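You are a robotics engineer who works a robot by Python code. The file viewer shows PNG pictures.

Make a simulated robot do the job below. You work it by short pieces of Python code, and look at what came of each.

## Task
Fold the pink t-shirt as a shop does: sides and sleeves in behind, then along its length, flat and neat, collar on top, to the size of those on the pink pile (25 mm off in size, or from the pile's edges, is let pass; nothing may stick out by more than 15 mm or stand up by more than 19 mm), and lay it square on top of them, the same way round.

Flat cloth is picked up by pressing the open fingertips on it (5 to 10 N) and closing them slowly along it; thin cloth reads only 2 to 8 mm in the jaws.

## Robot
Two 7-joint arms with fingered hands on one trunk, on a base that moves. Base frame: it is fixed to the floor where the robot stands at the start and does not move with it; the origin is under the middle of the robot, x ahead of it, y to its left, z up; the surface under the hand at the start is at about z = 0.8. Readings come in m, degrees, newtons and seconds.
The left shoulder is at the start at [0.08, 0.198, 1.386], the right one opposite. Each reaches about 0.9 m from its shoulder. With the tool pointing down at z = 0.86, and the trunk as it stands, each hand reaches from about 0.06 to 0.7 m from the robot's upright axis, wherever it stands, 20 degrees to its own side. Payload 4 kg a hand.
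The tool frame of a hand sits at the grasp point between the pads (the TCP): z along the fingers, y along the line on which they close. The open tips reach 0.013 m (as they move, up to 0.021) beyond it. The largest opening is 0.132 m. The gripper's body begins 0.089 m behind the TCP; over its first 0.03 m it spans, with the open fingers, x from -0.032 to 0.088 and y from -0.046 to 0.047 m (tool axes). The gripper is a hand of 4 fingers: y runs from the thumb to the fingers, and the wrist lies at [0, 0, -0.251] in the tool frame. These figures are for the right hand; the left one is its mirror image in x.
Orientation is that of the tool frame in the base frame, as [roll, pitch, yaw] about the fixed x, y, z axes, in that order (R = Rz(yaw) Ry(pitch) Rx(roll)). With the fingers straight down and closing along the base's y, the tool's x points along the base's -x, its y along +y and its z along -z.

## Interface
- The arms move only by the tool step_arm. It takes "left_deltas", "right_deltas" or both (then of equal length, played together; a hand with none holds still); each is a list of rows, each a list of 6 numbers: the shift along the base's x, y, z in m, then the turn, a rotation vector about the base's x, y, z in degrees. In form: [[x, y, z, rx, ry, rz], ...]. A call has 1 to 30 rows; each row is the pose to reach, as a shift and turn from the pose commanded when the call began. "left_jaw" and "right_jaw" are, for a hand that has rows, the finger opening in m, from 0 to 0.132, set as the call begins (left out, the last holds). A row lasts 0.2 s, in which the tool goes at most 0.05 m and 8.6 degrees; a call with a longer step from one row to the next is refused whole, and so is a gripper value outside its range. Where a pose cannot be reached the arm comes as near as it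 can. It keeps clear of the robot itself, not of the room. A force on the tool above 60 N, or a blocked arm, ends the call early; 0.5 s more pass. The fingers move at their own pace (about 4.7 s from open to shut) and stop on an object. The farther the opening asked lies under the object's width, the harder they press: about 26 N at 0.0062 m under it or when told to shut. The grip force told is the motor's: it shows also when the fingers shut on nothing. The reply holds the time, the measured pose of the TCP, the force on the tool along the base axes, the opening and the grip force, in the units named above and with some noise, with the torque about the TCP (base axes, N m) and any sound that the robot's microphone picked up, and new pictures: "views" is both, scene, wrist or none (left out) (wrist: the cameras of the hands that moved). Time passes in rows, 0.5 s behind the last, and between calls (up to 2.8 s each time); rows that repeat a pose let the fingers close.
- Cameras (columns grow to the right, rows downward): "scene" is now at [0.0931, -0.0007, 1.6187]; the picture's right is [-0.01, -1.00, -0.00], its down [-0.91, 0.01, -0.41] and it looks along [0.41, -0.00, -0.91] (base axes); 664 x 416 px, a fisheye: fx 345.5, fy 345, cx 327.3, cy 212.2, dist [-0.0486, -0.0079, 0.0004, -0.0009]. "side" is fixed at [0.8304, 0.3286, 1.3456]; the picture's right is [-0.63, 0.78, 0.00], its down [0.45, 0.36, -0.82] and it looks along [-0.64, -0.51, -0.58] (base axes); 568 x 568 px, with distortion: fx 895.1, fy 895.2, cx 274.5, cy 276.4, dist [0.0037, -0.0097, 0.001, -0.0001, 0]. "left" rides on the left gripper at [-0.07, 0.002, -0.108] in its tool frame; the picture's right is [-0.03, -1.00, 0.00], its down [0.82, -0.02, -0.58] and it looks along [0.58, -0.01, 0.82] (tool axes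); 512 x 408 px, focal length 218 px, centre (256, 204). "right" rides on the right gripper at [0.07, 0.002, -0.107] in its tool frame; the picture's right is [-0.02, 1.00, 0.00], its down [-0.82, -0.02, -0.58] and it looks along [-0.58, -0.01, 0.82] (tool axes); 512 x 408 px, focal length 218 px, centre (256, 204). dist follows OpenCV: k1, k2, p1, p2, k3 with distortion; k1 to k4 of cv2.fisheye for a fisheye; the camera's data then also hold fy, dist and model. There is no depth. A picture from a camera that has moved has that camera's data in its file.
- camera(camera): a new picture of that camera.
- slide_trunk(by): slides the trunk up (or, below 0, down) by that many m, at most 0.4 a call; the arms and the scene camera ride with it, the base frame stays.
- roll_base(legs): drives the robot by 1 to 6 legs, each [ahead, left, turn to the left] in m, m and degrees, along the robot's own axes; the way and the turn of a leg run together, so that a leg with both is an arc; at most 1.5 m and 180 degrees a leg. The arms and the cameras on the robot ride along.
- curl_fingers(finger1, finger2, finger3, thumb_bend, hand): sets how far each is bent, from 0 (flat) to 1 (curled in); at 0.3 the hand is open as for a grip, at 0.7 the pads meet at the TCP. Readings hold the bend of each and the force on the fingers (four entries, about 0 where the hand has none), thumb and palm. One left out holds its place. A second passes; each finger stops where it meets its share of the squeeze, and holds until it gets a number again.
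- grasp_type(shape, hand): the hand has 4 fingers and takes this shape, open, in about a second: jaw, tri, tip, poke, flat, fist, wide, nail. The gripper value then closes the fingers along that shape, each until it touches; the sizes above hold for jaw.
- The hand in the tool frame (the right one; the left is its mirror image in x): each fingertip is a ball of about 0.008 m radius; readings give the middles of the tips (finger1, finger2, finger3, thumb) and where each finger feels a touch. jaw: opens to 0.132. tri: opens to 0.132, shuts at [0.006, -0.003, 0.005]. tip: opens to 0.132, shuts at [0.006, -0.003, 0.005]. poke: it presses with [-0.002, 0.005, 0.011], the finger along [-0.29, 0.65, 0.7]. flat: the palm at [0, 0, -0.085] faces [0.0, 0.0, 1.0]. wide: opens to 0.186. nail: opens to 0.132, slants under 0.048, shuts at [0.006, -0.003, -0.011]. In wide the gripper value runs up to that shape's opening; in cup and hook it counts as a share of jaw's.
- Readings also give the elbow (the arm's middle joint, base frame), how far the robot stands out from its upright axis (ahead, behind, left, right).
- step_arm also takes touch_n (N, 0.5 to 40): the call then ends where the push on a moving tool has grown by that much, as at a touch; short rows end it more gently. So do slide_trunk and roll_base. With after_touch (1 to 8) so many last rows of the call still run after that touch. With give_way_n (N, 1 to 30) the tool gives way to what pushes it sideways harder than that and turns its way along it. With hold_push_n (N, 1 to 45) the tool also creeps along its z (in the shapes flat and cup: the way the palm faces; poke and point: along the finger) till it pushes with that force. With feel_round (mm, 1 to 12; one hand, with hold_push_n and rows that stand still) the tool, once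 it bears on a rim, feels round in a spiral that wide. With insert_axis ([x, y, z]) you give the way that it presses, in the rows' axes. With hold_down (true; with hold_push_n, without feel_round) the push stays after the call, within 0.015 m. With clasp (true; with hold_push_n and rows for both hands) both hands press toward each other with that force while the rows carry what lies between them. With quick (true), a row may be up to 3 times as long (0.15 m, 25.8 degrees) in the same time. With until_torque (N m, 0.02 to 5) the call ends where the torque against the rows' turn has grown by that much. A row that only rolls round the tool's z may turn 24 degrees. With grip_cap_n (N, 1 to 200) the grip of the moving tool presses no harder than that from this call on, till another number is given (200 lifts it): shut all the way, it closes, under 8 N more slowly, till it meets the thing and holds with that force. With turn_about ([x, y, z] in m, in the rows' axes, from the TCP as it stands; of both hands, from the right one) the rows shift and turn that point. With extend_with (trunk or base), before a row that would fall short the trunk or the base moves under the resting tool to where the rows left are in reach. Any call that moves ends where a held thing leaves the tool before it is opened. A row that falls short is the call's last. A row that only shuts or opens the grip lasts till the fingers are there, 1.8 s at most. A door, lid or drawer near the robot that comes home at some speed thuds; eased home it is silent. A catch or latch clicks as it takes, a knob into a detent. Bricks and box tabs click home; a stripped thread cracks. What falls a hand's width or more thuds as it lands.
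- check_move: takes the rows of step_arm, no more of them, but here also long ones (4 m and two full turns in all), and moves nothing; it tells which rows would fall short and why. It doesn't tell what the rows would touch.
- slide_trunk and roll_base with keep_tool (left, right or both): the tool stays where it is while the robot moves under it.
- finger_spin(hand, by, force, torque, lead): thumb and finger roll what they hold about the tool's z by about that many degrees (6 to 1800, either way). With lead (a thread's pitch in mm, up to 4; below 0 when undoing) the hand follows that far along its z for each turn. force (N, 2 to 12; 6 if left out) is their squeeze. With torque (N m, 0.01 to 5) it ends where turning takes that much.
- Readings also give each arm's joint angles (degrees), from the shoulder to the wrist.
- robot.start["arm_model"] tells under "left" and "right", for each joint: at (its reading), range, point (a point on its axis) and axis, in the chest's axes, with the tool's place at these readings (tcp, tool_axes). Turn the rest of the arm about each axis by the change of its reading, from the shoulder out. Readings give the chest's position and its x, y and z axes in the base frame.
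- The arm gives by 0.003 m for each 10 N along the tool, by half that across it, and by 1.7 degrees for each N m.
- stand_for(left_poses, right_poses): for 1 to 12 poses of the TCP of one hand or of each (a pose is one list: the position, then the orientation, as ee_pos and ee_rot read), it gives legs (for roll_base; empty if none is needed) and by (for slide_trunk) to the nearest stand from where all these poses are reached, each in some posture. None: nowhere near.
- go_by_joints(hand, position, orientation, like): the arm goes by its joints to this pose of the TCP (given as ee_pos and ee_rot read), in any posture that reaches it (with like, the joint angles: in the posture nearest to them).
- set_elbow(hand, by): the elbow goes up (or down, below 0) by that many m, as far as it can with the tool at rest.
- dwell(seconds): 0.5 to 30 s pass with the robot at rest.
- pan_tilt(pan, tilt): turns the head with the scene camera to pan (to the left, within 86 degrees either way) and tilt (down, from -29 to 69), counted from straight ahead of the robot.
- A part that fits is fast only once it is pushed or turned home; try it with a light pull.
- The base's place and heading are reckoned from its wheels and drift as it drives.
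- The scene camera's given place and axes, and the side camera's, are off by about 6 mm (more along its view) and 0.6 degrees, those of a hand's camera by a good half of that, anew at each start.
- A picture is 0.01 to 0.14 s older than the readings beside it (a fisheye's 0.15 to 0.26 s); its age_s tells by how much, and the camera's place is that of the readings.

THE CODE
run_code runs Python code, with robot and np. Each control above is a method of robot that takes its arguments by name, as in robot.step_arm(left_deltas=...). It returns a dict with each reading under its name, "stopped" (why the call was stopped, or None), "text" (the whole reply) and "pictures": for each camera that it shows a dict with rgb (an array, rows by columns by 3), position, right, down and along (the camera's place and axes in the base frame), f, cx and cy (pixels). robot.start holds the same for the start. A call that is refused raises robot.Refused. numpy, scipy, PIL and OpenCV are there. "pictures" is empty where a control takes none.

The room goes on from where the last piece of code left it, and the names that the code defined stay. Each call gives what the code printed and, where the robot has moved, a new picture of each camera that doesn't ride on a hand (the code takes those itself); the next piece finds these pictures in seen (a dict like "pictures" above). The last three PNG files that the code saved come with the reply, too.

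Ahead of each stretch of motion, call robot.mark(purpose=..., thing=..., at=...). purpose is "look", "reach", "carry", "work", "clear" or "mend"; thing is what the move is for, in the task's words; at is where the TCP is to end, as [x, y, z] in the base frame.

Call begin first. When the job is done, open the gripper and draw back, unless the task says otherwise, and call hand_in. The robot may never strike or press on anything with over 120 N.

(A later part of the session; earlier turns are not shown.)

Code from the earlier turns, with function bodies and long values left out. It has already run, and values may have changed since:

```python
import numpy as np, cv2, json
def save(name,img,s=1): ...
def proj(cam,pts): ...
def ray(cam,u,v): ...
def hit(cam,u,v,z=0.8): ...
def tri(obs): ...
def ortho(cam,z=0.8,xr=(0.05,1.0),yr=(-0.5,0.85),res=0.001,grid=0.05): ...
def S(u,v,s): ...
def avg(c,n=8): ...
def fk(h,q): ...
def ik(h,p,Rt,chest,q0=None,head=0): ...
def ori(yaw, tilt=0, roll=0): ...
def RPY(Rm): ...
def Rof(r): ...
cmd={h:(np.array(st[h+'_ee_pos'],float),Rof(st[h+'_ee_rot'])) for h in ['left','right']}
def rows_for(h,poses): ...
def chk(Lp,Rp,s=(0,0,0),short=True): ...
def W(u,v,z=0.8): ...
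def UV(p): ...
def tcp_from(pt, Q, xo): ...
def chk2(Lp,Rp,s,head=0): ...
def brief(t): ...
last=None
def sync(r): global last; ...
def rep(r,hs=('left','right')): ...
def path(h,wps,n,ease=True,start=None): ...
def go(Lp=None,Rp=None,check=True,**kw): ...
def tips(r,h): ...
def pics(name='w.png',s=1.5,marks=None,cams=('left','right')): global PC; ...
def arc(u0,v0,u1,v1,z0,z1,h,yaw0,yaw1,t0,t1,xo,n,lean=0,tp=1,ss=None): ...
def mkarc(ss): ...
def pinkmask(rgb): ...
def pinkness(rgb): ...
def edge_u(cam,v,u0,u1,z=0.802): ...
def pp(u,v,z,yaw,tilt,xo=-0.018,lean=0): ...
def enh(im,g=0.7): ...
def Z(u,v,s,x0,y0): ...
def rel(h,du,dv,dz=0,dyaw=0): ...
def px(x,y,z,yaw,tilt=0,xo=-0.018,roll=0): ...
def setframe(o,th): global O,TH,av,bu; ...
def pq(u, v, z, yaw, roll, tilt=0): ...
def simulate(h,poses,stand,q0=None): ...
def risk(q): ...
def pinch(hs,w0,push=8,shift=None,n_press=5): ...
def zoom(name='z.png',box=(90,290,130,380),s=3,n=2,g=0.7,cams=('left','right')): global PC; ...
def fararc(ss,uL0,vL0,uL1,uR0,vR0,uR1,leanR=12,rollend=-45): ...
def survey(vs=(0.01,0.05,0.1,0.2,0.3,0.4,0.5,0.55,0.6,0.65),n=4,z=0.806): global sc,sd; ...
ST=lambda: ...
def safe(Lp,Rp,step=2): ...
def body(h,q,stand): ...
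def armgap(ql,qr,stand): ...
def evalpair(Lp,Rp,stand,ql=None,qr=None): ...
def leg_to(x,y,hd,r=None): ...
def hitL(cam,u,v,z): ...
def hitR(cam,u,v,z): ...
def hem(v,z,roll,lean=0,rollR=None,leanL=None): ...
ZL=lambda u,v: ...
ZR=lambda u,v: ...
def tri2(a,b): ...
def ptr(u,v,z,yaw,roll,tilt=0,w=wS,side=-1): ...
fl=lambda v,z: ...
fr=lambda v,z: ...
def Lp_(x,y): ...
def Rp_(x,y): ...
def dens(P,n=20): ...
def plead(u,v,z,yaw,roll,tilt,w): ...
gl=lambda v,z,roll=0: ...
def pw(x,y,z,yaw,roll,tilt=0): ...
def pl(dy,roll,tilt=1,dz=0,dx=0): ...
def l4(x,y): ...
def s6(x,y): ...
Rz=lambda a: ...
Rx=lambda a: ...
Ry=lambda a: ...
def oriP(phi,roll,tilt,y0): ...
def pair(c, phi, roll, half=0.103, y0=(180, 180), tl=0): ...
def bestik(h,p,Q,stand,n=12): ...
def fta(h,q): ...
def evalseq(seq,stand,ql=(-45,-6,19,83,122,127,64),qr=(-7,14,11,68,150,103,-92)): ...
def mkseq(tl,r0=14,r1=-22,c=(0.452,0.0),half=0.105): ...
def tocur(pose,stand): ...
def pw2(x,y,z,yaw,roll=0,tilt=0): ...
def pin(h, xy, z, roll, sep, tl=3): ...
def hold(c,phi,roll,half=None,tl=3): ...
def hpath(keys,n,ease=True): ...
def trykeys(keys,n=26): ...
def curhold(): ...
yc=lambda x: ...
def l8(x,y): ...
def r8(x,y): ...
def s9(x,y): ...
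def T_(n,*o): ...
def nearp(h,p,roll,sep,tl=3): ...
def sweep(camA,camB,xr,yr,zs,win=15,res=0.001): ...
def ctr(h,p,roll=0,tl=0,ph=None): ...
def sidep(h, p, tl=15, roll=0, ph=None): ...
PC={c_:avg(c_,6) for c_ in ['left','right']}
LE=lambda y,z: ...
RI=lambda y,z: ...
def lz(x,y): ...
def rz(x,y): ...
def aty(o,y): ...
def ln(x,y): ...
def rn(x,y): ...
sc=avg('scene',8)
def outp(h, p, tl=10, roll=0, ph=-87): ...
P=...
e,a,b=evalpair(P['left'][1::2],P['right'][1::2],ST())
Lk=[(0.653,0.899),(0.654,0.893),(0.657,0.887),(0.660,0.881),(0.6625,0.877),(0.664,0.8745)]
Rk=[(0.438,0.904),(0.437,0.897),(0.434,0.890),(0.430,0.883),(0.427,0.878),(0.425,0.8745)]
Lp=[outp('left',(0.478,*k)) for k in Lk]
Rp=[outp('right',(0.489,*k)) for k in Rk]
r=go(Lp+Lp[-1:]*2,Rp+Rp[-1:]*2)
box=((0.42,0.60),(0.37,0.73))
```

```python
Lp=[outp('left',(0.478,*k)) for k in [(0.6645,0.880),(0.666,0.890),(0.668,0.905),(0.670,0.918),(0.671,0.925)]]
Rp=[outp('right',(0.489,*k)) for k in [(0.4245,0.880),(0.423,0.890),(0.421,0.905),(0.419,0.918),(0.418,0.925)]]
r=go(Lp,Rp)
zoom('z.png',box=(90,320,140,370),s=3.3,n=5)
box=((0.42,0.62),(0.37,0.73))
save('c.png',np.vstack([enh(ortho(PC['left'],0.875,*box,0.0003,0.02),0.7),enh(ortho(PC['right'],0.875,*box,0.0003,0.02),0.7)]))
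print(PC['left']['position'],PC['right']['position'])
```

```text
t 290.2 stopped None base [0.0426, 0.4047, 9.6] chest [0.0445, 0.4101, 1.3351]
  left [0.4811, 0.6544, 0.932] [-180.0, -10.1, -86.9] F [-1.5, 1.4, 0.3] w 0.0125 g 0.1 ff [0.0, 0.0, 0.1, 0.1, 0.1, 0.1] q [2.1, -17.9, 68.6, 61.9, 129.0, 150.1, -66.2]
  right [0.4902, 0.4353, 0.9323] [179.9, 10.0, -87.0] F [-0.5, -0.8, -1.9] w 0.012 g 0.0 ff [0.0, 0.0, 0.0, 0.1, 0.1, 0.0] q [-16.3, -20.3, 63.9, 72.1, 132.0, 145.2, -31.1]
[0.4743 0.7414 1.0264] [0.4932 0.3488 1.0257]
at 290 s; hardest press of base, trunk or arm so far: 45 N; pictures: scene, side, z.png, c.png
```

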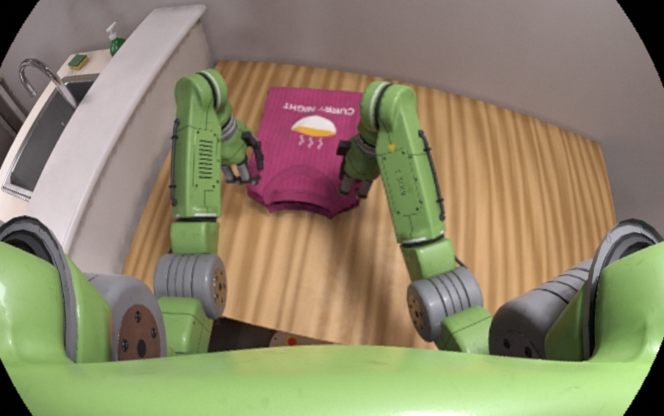

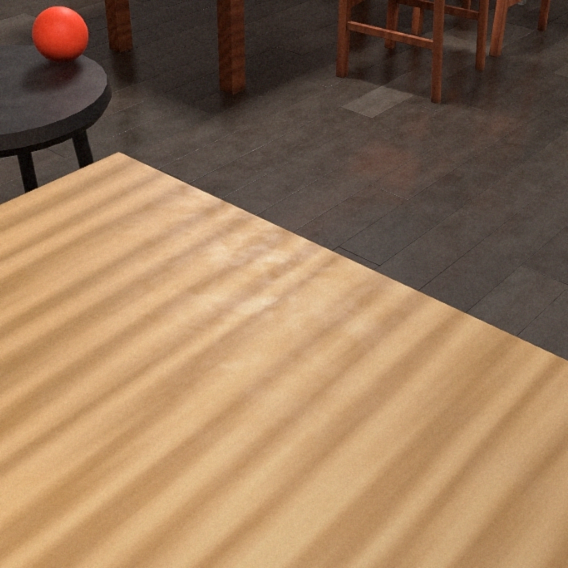

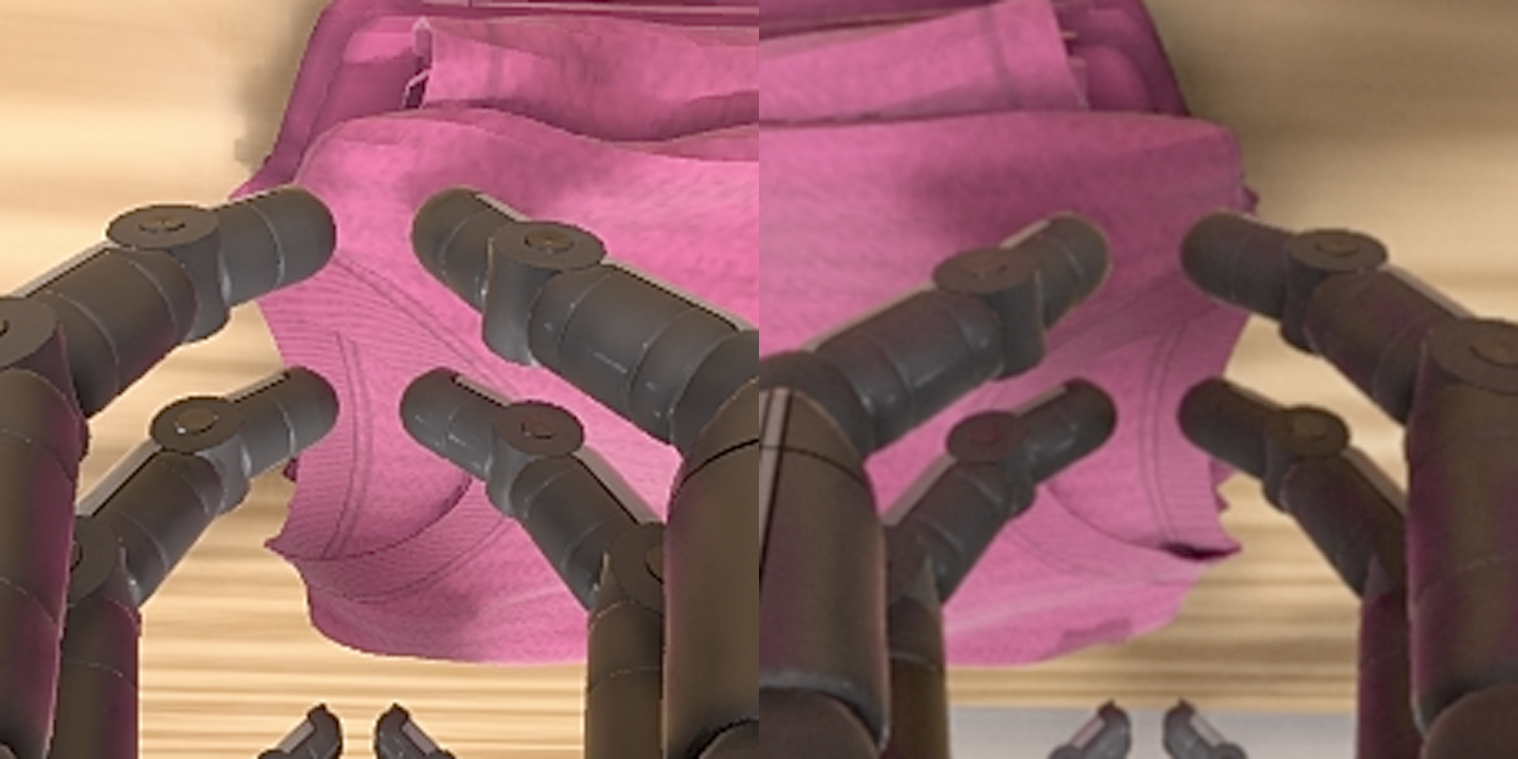

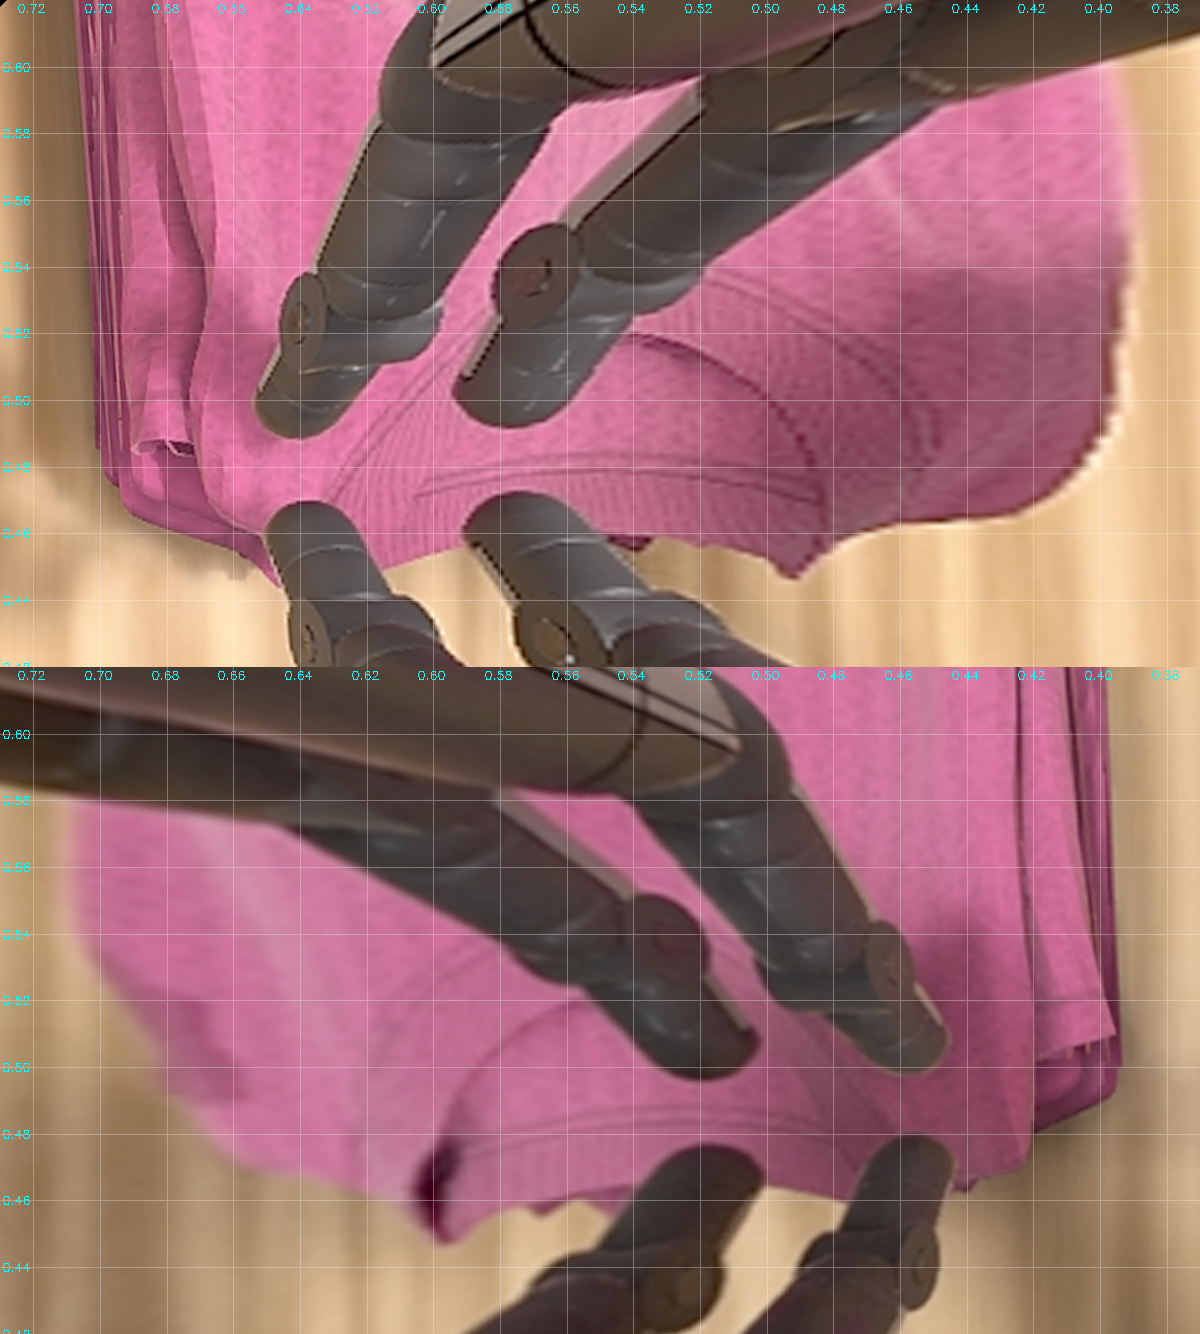

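```python
Lw=[outp('left',(0.53,0.664,0.922)),outp('left',(0.563,0.662,0.908),ph=-85),outp('left',(0.565,0.664,0.895),ph=-85),outp('left',(0.565,0.669,0.879),ph=-85)]
Rw=[outp('right',(0.535,0.43,0.922)),outp('right',(0.563,0.436,0.908),ph=-88),outp('right',(0.565,0.435,0.895),ph=-88),outp('right',(0.565,0.430,0.879),ph=-88)]
Lp=path('left',Lw[:2],5)+path('left',Lw[2:],5,start=Lw[1]);Rp=path('right',Rw[:2],5)+path('right',Rw[2:],5,start=Rw[1])
Lp+=Lp[-1:];Rp+=Rp[-1:]
robot.mark(purpose='work',thing='press the side edges of the pink t-shirt flat',at=list(map(float,Rp[-1][0])))
r=go(Lp,Rp,left_jaw=0.028,right_jaw=0.028)
for h in ['left','right']: print(h,tips(r,h).round(4).tolist())
zoom('z.png',box=(90,320,120,390),s=2.9,n=4)
```

```text
t 292.8 stopped None base [0.0426, 0.4047, 9.6] chest [0.0449, 0.4102, 1.3352]
  left [0.5691, 0.6521, 0.8864] [180.0, -10.0, -84.9] F [-1.3, 1.0, 3.9] w 0.0288 g 0.1 ff [0.1, 0.0, 0.0, 0.0, 0.1, 0.0] q [-0.3, 7.6, 44.2, 52.7, 141.6, 132.6, -50.3]
  right [0.566, 0.4473, 0.8873] [-179.8, 9.9, -87.9] F [1.0, 1.5, 2.8] w 0.0283 g 0.1 ff [0.0, 0.0, 0.1, 0.0, 0.0, 0.1] q [-13.6, -0.6, 47.0, 61.2, 142.2, 130.4, -23.7]
left [[0.5459, 0.667, 0.8779], [0.5492, 0.631, 0.8843], [0.5922, 0.636, 0.8852], [0.5898, 0.671, 0.8785]]
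right [[0.5449, 0.4302, 0.8793], [0.5432, 0.4649, 0.8856], [0.5877, 0.4664, 0.8852], [0.5891, 0.431, 0.8787]]
at 293 s; hardest press of base, trunk or arm so far: 45 N; pictures: scene, side, z.png
```

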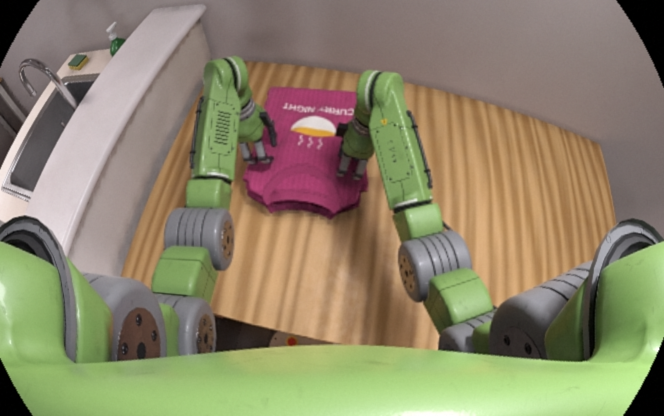

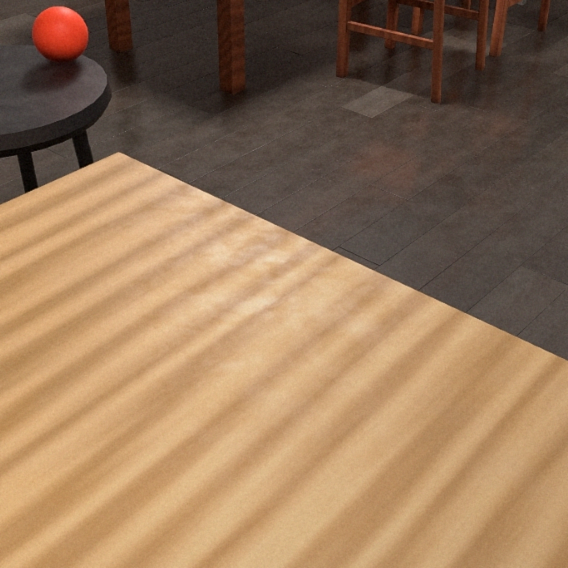

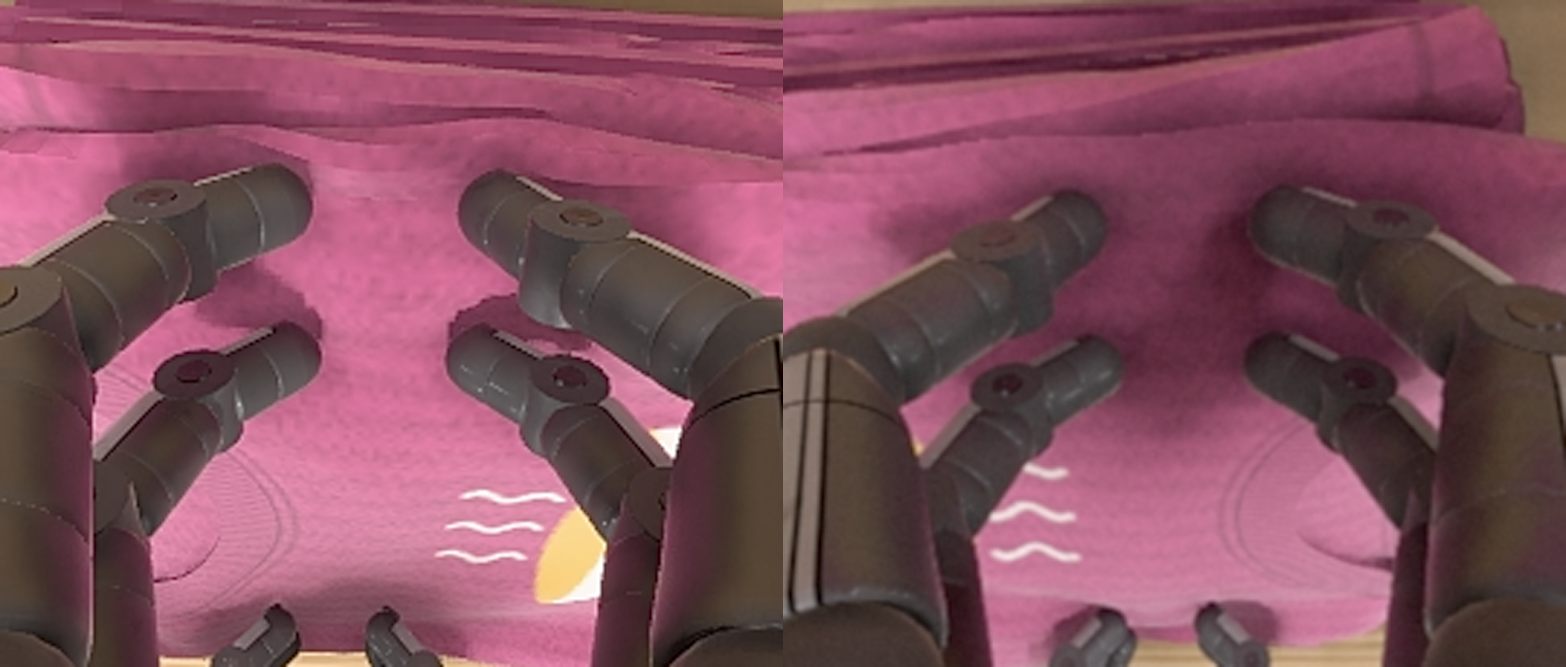

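```python
zoom('z.png',box=(40,400,60,460),s=2,n=3)
sc=avg('scene',4)
save('o.png',enh(ortho(sc,0.875,(0.35,0.9),(0.3,0.8),0.0006)))
sd=avg('side',3); save('sd.png',sd['rgb'],1.5)
print(last['left_width'],last['right_width'])
print(tips(last,'left'),tips(last,'right'))
```

```text
0.0288 0.0283
[[0.5459 0.667  0.8779]
 [0.5492 0.631  0.8843]
 [0.5922 0.636  0.8852]
 [0.5898 0.671  0.8785]] [[0.5449 0.4302 0.8793]
 [0.5432 0.4649 0.8856]
 [0.5877 0.4664 0.8852]
 [0.5891 0.431  0.8787]]
at 293 s; hardest press of base, trunk or arm so far: 45 N; pictures: z.png, o.png, sd.png
```

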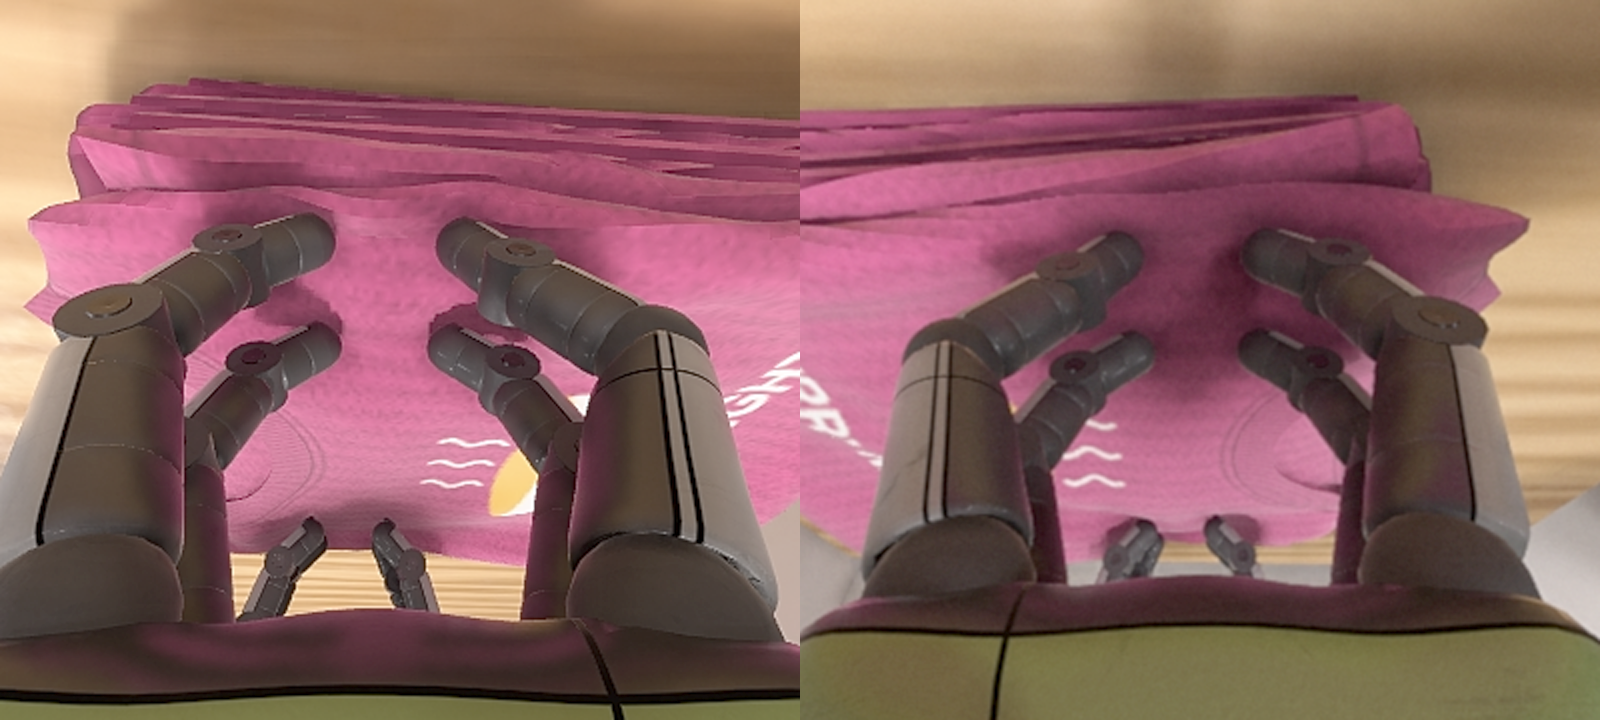

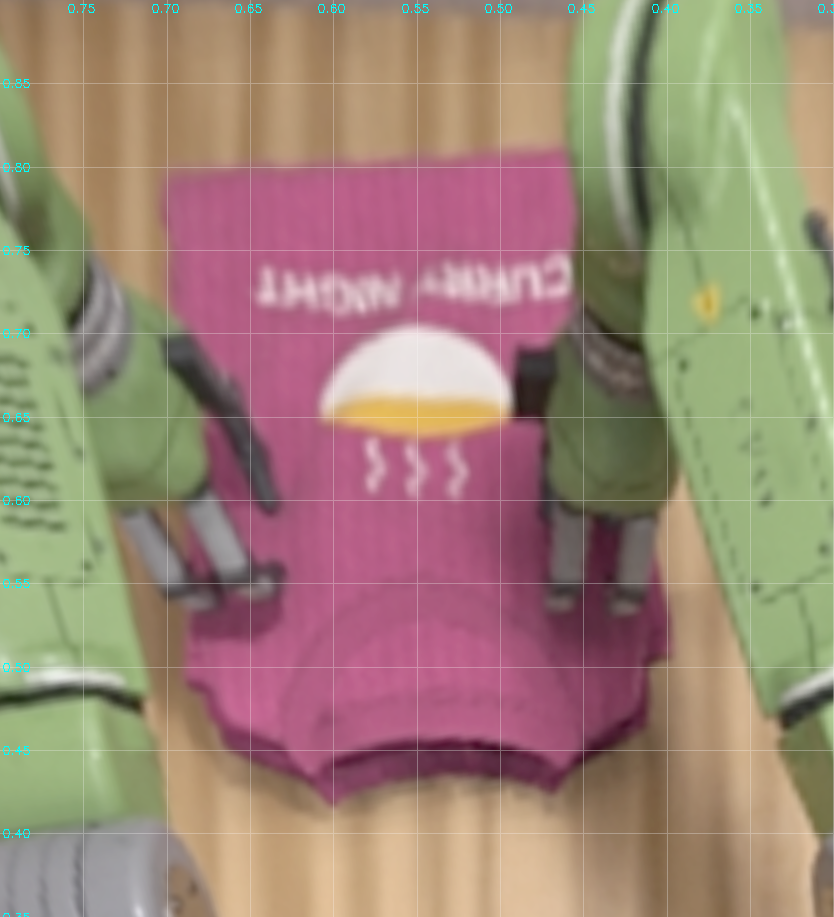

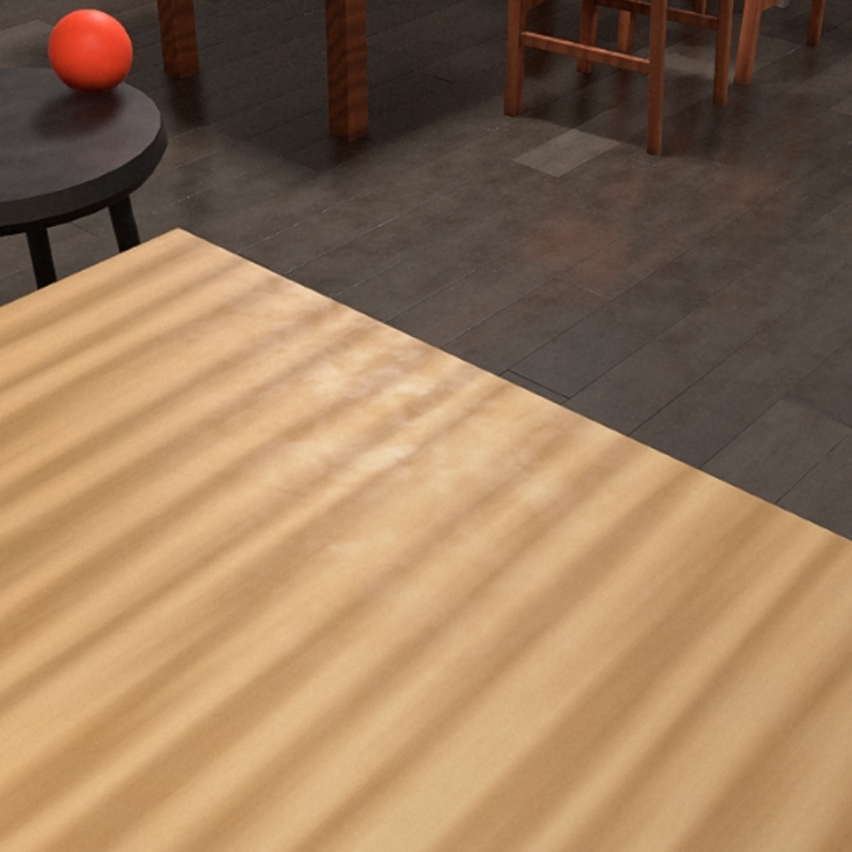

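```python
LE=lambda y,z: sidep('left',(0.517,y,z),15,0,-86.5)
RI=lambda y,z: sidep('right',(0.540,y,z),15,0,-88)
pL,QL=cmd['left'];pR,QR=cmd['right']
up=np.array([0,0,1.])
Lp=[(pL+0.006*up,QL),(pL+0.016*up,QL)]
Rp=[(pR+0.006*up,QR),(pR+0.016*up,QR)]
Lp+=path('left',[LE(0.668,0.912),LE(0.698,0.905),LE(0.706,0.886)],8,start=Lp[-1])
Rp+=path('right',[RI(0.425,0.912),RI(0.388,0.905),RI(0.378,0.884)],8,start=Rp[-1])
print(brief(chk(Lp,Rp)));safe(Lp,Rp)
for (p,Q),(p2,Q2) in zip(Lp,Rp):
    tl=np.array([p+Q@np.array([a,b,0.005]) for a in (-.018,.018) for b in (-.022,.022)])
    tr=np.array([p2+Q2@np.array([a,b,0.005]) for a in (-.018,.018) for b in (-.022,.022)])
    print(np.round(tl[tl[:,2].argmin()],3),np.round(tl[tl[:,1].argmin()],3),np.round(tr[tr[:,2].argmin()],3),np.round(tr[tr[:,1].argmax()],3))
```

```text
every row is in reach
left err 0.0 risk [-0.  0.  1.  1.  1.] [ 12.  -1.  52.  53. 142. 139. -68.]
right err 0.0 risk [-1. -3. -4. -1. -0.] [ -0. -14.  53.  70. 146. 134. -38.]
[0.587 0.671 0.885] [0.546 0.632 0.891] [0.587 0.431 0.885] [0.586 0.466 0.891]
[0.587 0.671 0.895] [0.546 0.632 0.901] [0.587 0.431 0.895] [0.586 0.466 0.901]
[0.579 0.673 0.896] [0.538 0.634 0.903] [0.582 0.426 0.896] [0.581 0.462 0.903]
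[0.566 0.676 0.899] [0.525 0.637 0.906] [0.576 0.419 0.899] [0.574 0.454 0.906]
[0.551 0.682 0.901] [0.51  0.644 0.909] [0.568 0.408 0.901] [0.567 0.443 0.909]
[0.54  0.694 0.902] [0.499 0.656 0.911] [0.563 0.391 0.903] [0.562 0.426 0.912]
[0.536 0.713 0.903] [0.494 0.676 0.912] [0.562 0.37  0.902] [0.561 0.405 0.912]
[0.537 0.732 0.898] [0.495 0.694 0.907] [0.563 0.354 0.895] [0.562 0.389 0.905]
[0.537 0.739 0.886] [0.495 0.702 0.896] [0.563 0.347 0.884] [0.562 0.382 0.893]
[0.537 0.742 0.877] [0.495 0.705 0.886] [0.563 0.344 0.875] [0.562 0.379 0.884]
at 293 s; hardest press of base, trunk or arm so far: 45 N; pictures: scene, side
```

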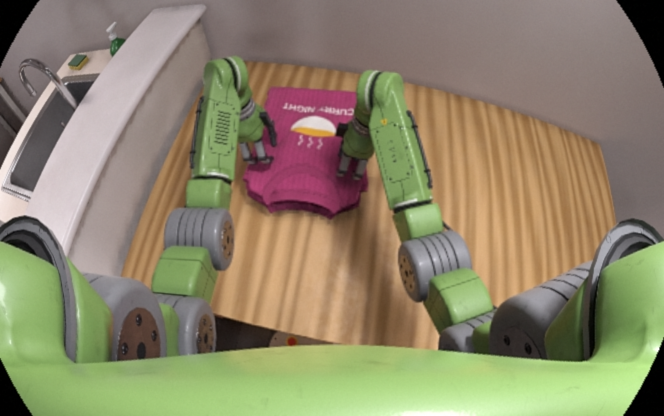

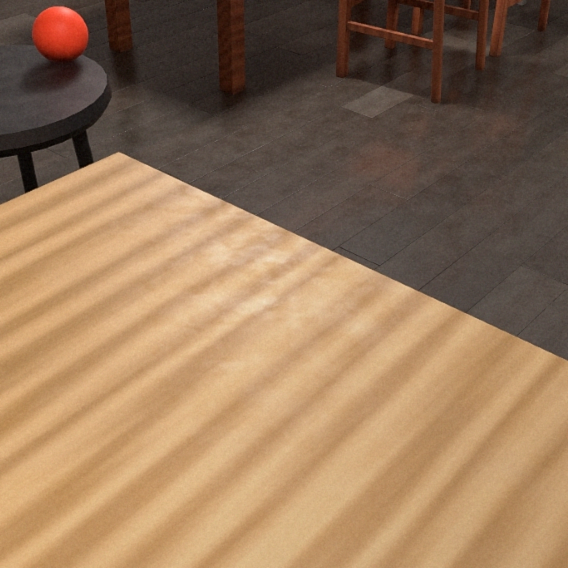

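```python
Lp=[(pL+0.008*up,QL),(pL+0.022*up,QL)]
Rp=[(pR+0.008*up,QR),(pR+0.022*up,QR)]
Lp+=path('left',[LE(0.660,0.922),LE(0.696,0.912),LE(0.706,0.886)],8,start=Lp[-1])
Rp+=path('right',[RI(0.435,0.922),RI(0.390,0.912),RI(0.378,0.884)],8,start=Rp[-1])
robot.mark(purpose='reach',thing='hem corners of the folded pink t-shirt',at=[float(v) for v in Rp[-1][0]])
r=go(Lp,Rp)
zoom('z.png',box=(40,400,60,460),s=2,n=3)
oL=ortho(PC['left'],0.872,(0.42,0.68),(0.60,0.76),0.0003,0.02);oR=ortho(PC['right'],0.872,(0.42,0.68),(0.34,0.50),0.0003,0.02)
save('o2.png',enh(np.hstack([oL,oR])))
sc=avg('scene',4)
save('o.png',enh(ortho(sc,0.875,(0.35,0.9),(0.3,0.8),0.0006)))
```

```text
t 295.3 stopped None base [0.0426, 0.4047, 9.6] chest [0.045, 0.4101, 1.3351]
  left [0.5186, 0.7249, 0.885] [179.8, -15.2, -86.4] F [0.0, 0.2, 0.8] w 0.029 g 0.0 ff [0.1, 0.0, 0.0, 0.1, 0.0, 0.1] q [12.6, 0.2, 50.8, 53.1, 141.9, 139.1, -67.6]
  right [0.5427, 0.3589, 0.883] [179.9, 15.0, -88.2] F [-1.1, -2.3, -0.6] w 0.0272 g 0.0 ff [0.0, 0.0, 0.0, 0.0, 0.1, 0.0] q [0.0, -13.7, 52.6, 69.6, 145.6, 134.4, -37.6]
at 295 s; hardest press of base, trunk or arm so far: 45 N; pictures: scene, side, z.png, o2.png, o.png
```

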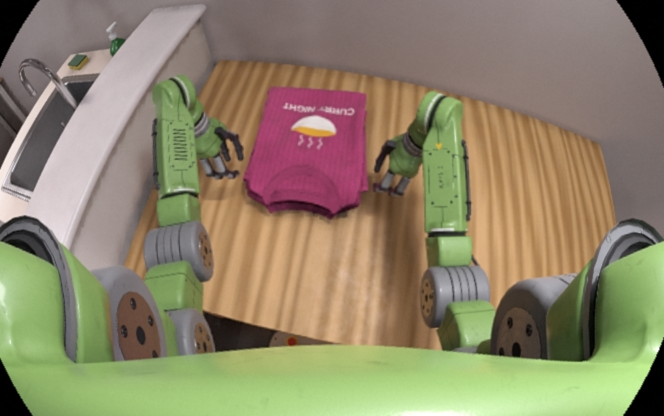

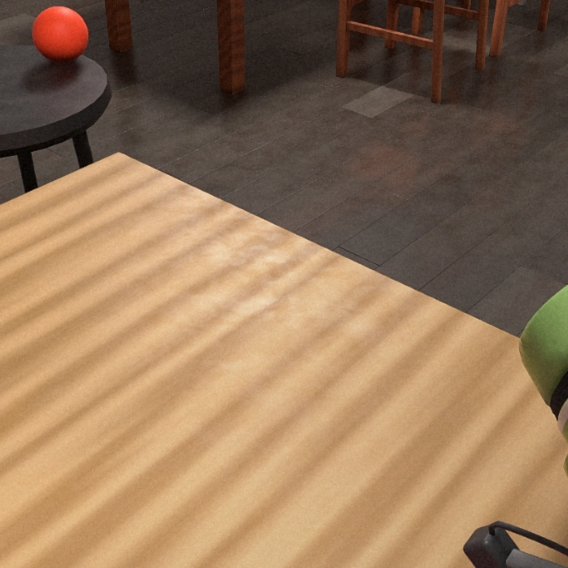

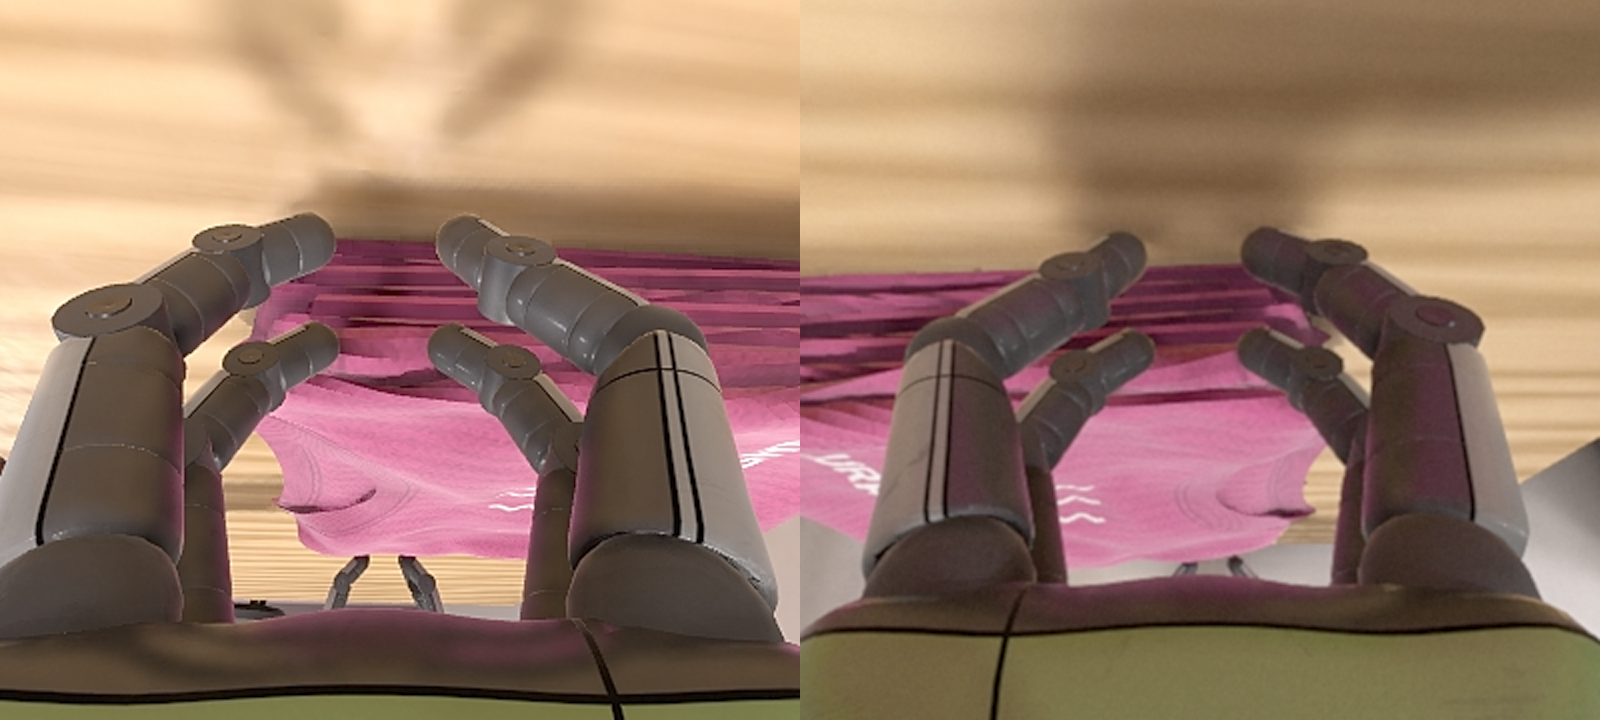

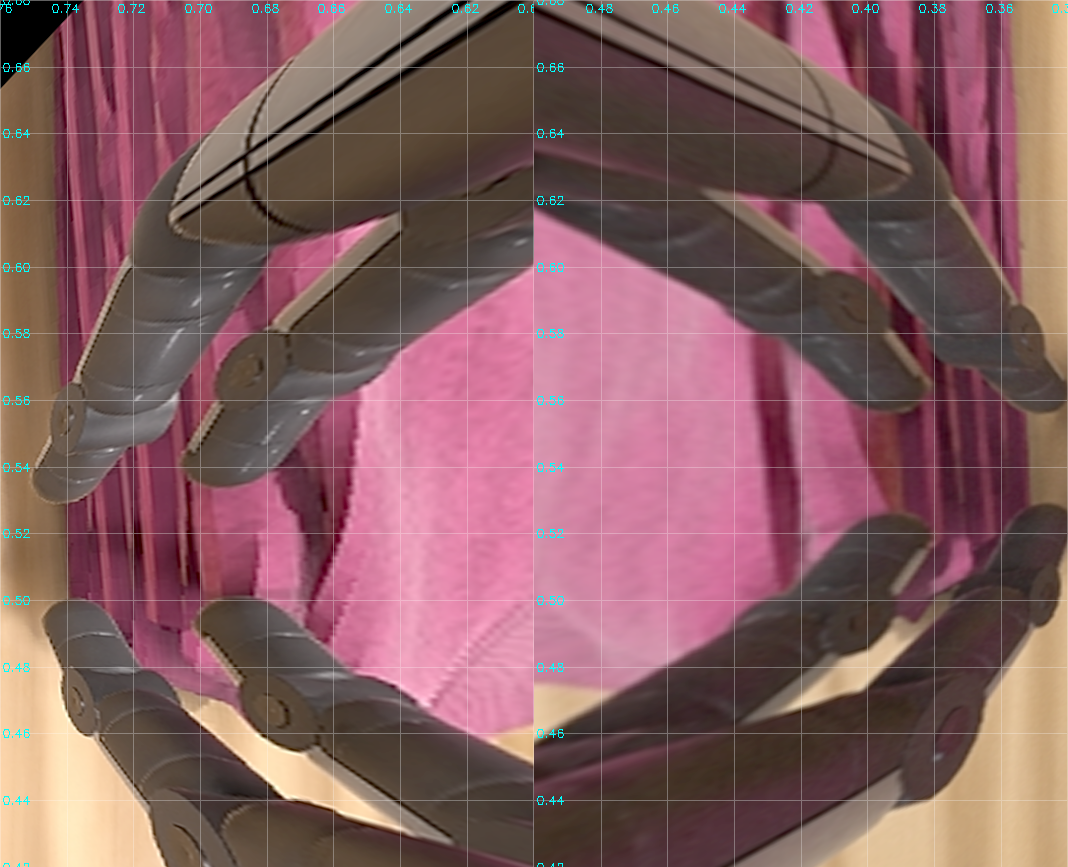

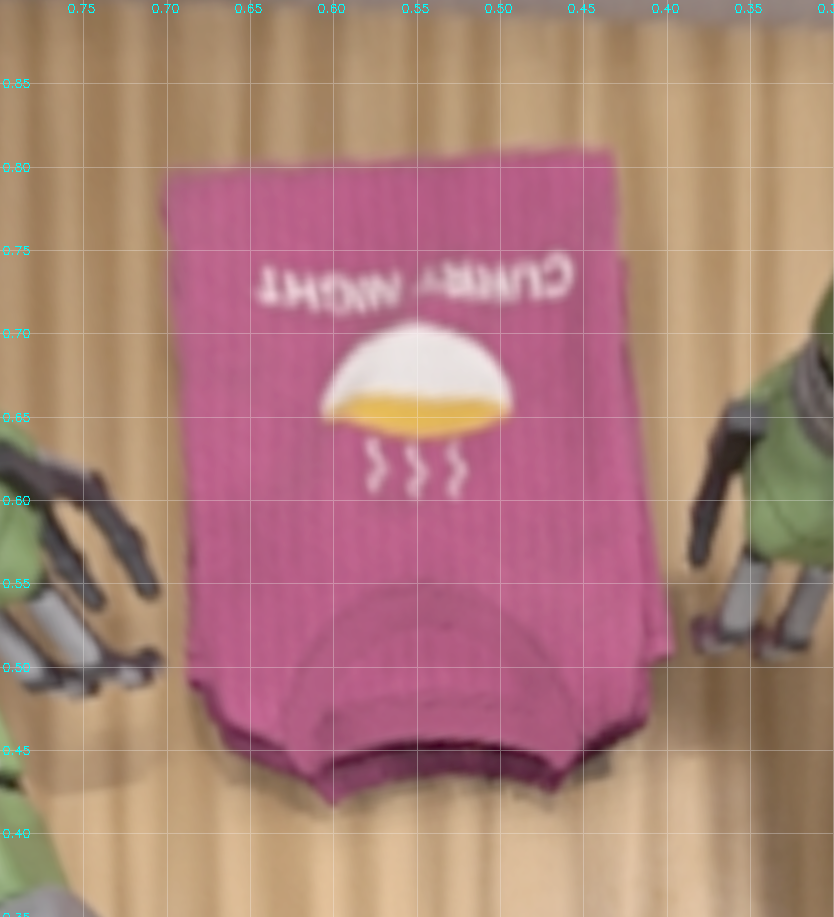

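```python
sc=avg('scene',10)
def stretch(im,lo=1,hi=99):
    im=im.astype(np.float32);a,b=np.percentile(im,[lo,hi]);return np.clip((im-a)/(b-a)*255,0,255).astype(np.uint8)
o=ortho(sc,0.875,(0.40,0.84),(0.36,0.74),0.0004,0)
g=o[...,0].astype(np.float32)
g=np.clip((g-120)/(200-120)*255,0,255).astype(np.uint8)
g=np.dstack([g]*3)
for x in np.arange(0.4,0.84,0.02):
    r_=int(round((0.84-x)/0.0004));cv2.putText(g,'%.2f'%x,(2,r_+4),0,0.4,(0,255,255),1)
for y in np.arange(0.36,0.74,0.02):
    c_=int(round((0.74-y)/0.0004));cv2.putText(g,'%.2f'%y,(c_-16,12),0,0.4,(0,255,255),1)
    for x in np.arange(0.4,0.84,0.02):
        r_=int(round((0.84-x)/0.0004));cv2.circle(g,(c_,r_),1,(255,0,0),-1)
save('o.png',g)
zoom('z.png',box=(170,350,150,360),s=4,n=4)
print(PC['left']['position'],PC['right']['position'],sc['position'])
```

```text
[0.5109 0.82   0.971 ] [0.5443 0.2646 0.9687] [0.1361 0.4256 1.5676]
at 295 s; hardest press of base, trunk or arm so far: 45 N; pictures: o.png, z.png
```

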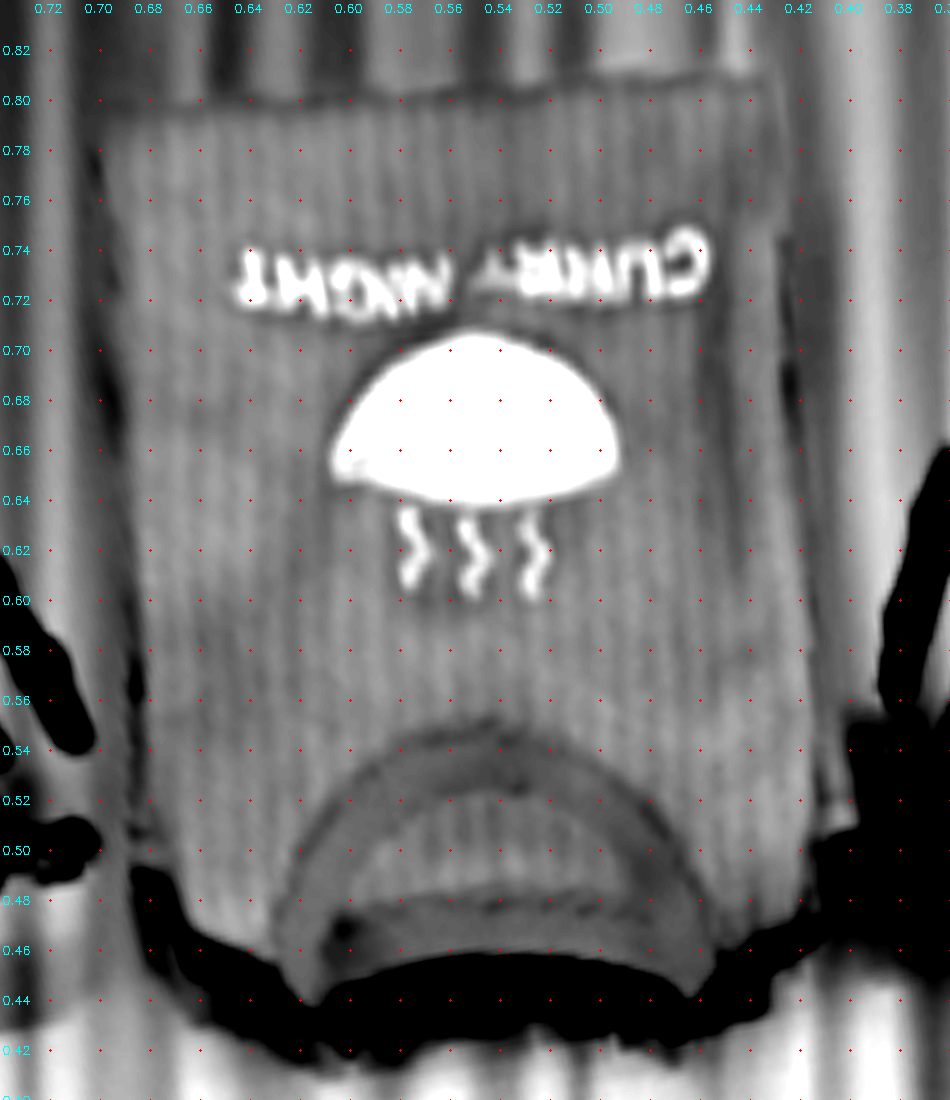

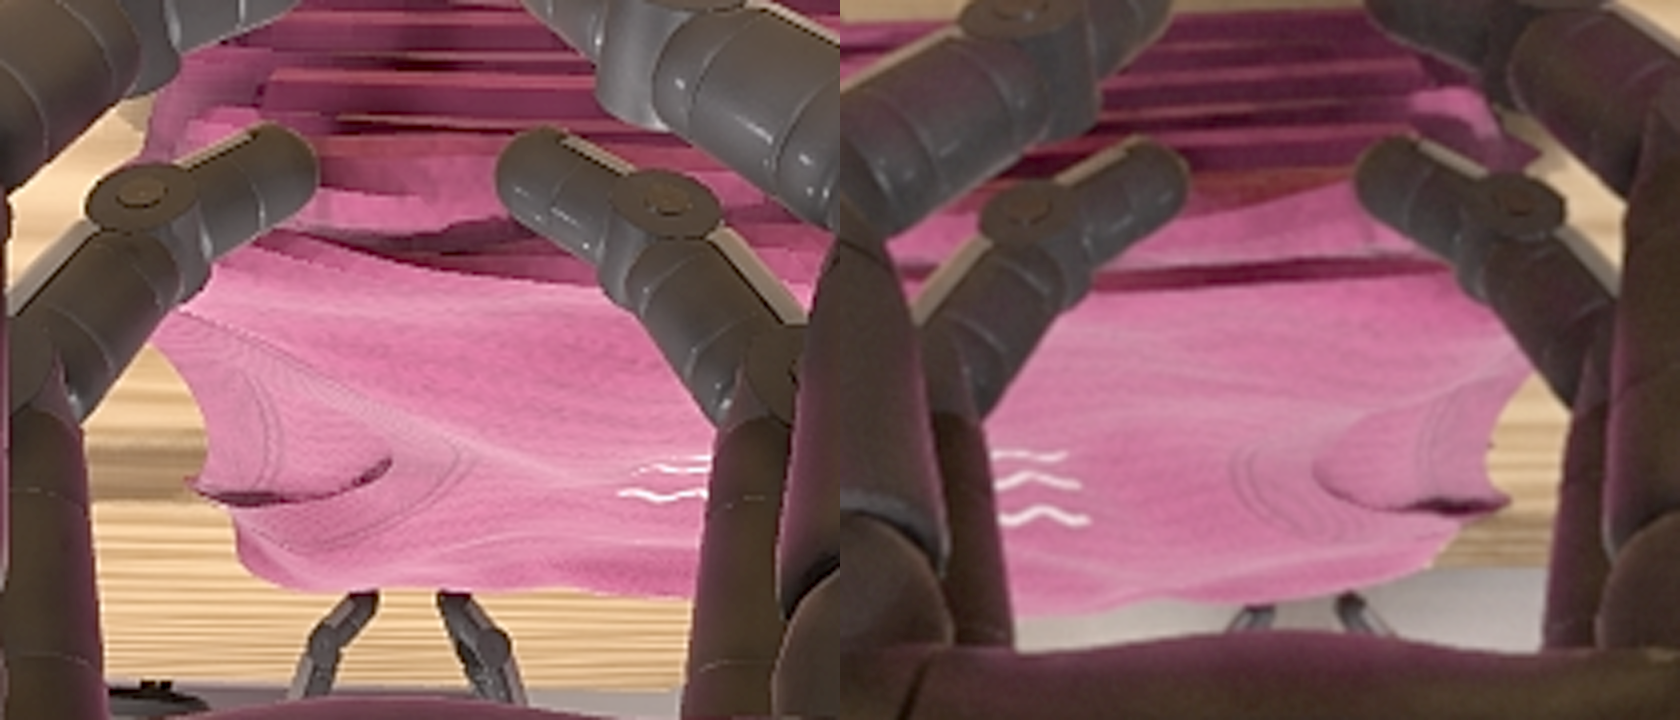

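```python
def yplane(cam,y0,slope,xr=(0.42,0.70),zr=(0.85,0.91),res=0.00025):
    xs=np.arange(xr[0],xr[1],res);zs=np.arange(zr[1],zr[0],-res/2)
    X,Z=np.meshgrid(xs,zs);Y=y0+slope*(X-0.55)
    uv=np.nan_to_num(proj(cam,np.stack([X,Y,Z],-1)),nan=-10).astype(np.float32)
    im=enh(cv2.remap(cam['rgb'],uv[...,0],uv[...,1],cv2.INTER_CUBIC)).copy()
    ov=im.copy()
    for z in np.arange(zr[0],zr[1],0.01):
        r_=int(round((zr[1]-z)/(res/2)));cv2.line(ov,(0,r_),(im.shape[1],r_),(255,255,255),1)
    im=cv2.addWeighted(im,0.6,ov,0.4,0)
    for z in np.arange(zr[0],zr[1],0.01):
        r_=int(round((zr[1]-z)/(res/2)));cv2.putText(im,'%.2f'%z,(2,r_-2),0,0.45,(0,255,255),1)
    for x in np.arange(xr[0],xr[1],0.02):
        cv2.putText(im,'%.2f'%x,(int((x-xr[0])/res)-14,12),0,0.4,(0,255,255),1)
    return im
def edgeviews():
    save('eR.png',np.vstack([yplane(PC['left'],0.421,0.06),yplane(PC['right'],0.416,0.05)]))
    save('eL.png',np.vstack([yplane(PC['right'],0.674,0.08),yplane(PC['left'],0.678,0.09)]))
edgeviews()
```

```text
at 295 s; hardest press of base, trunk or arm so far: 45 N; pictures: eR.png, eL.png
```

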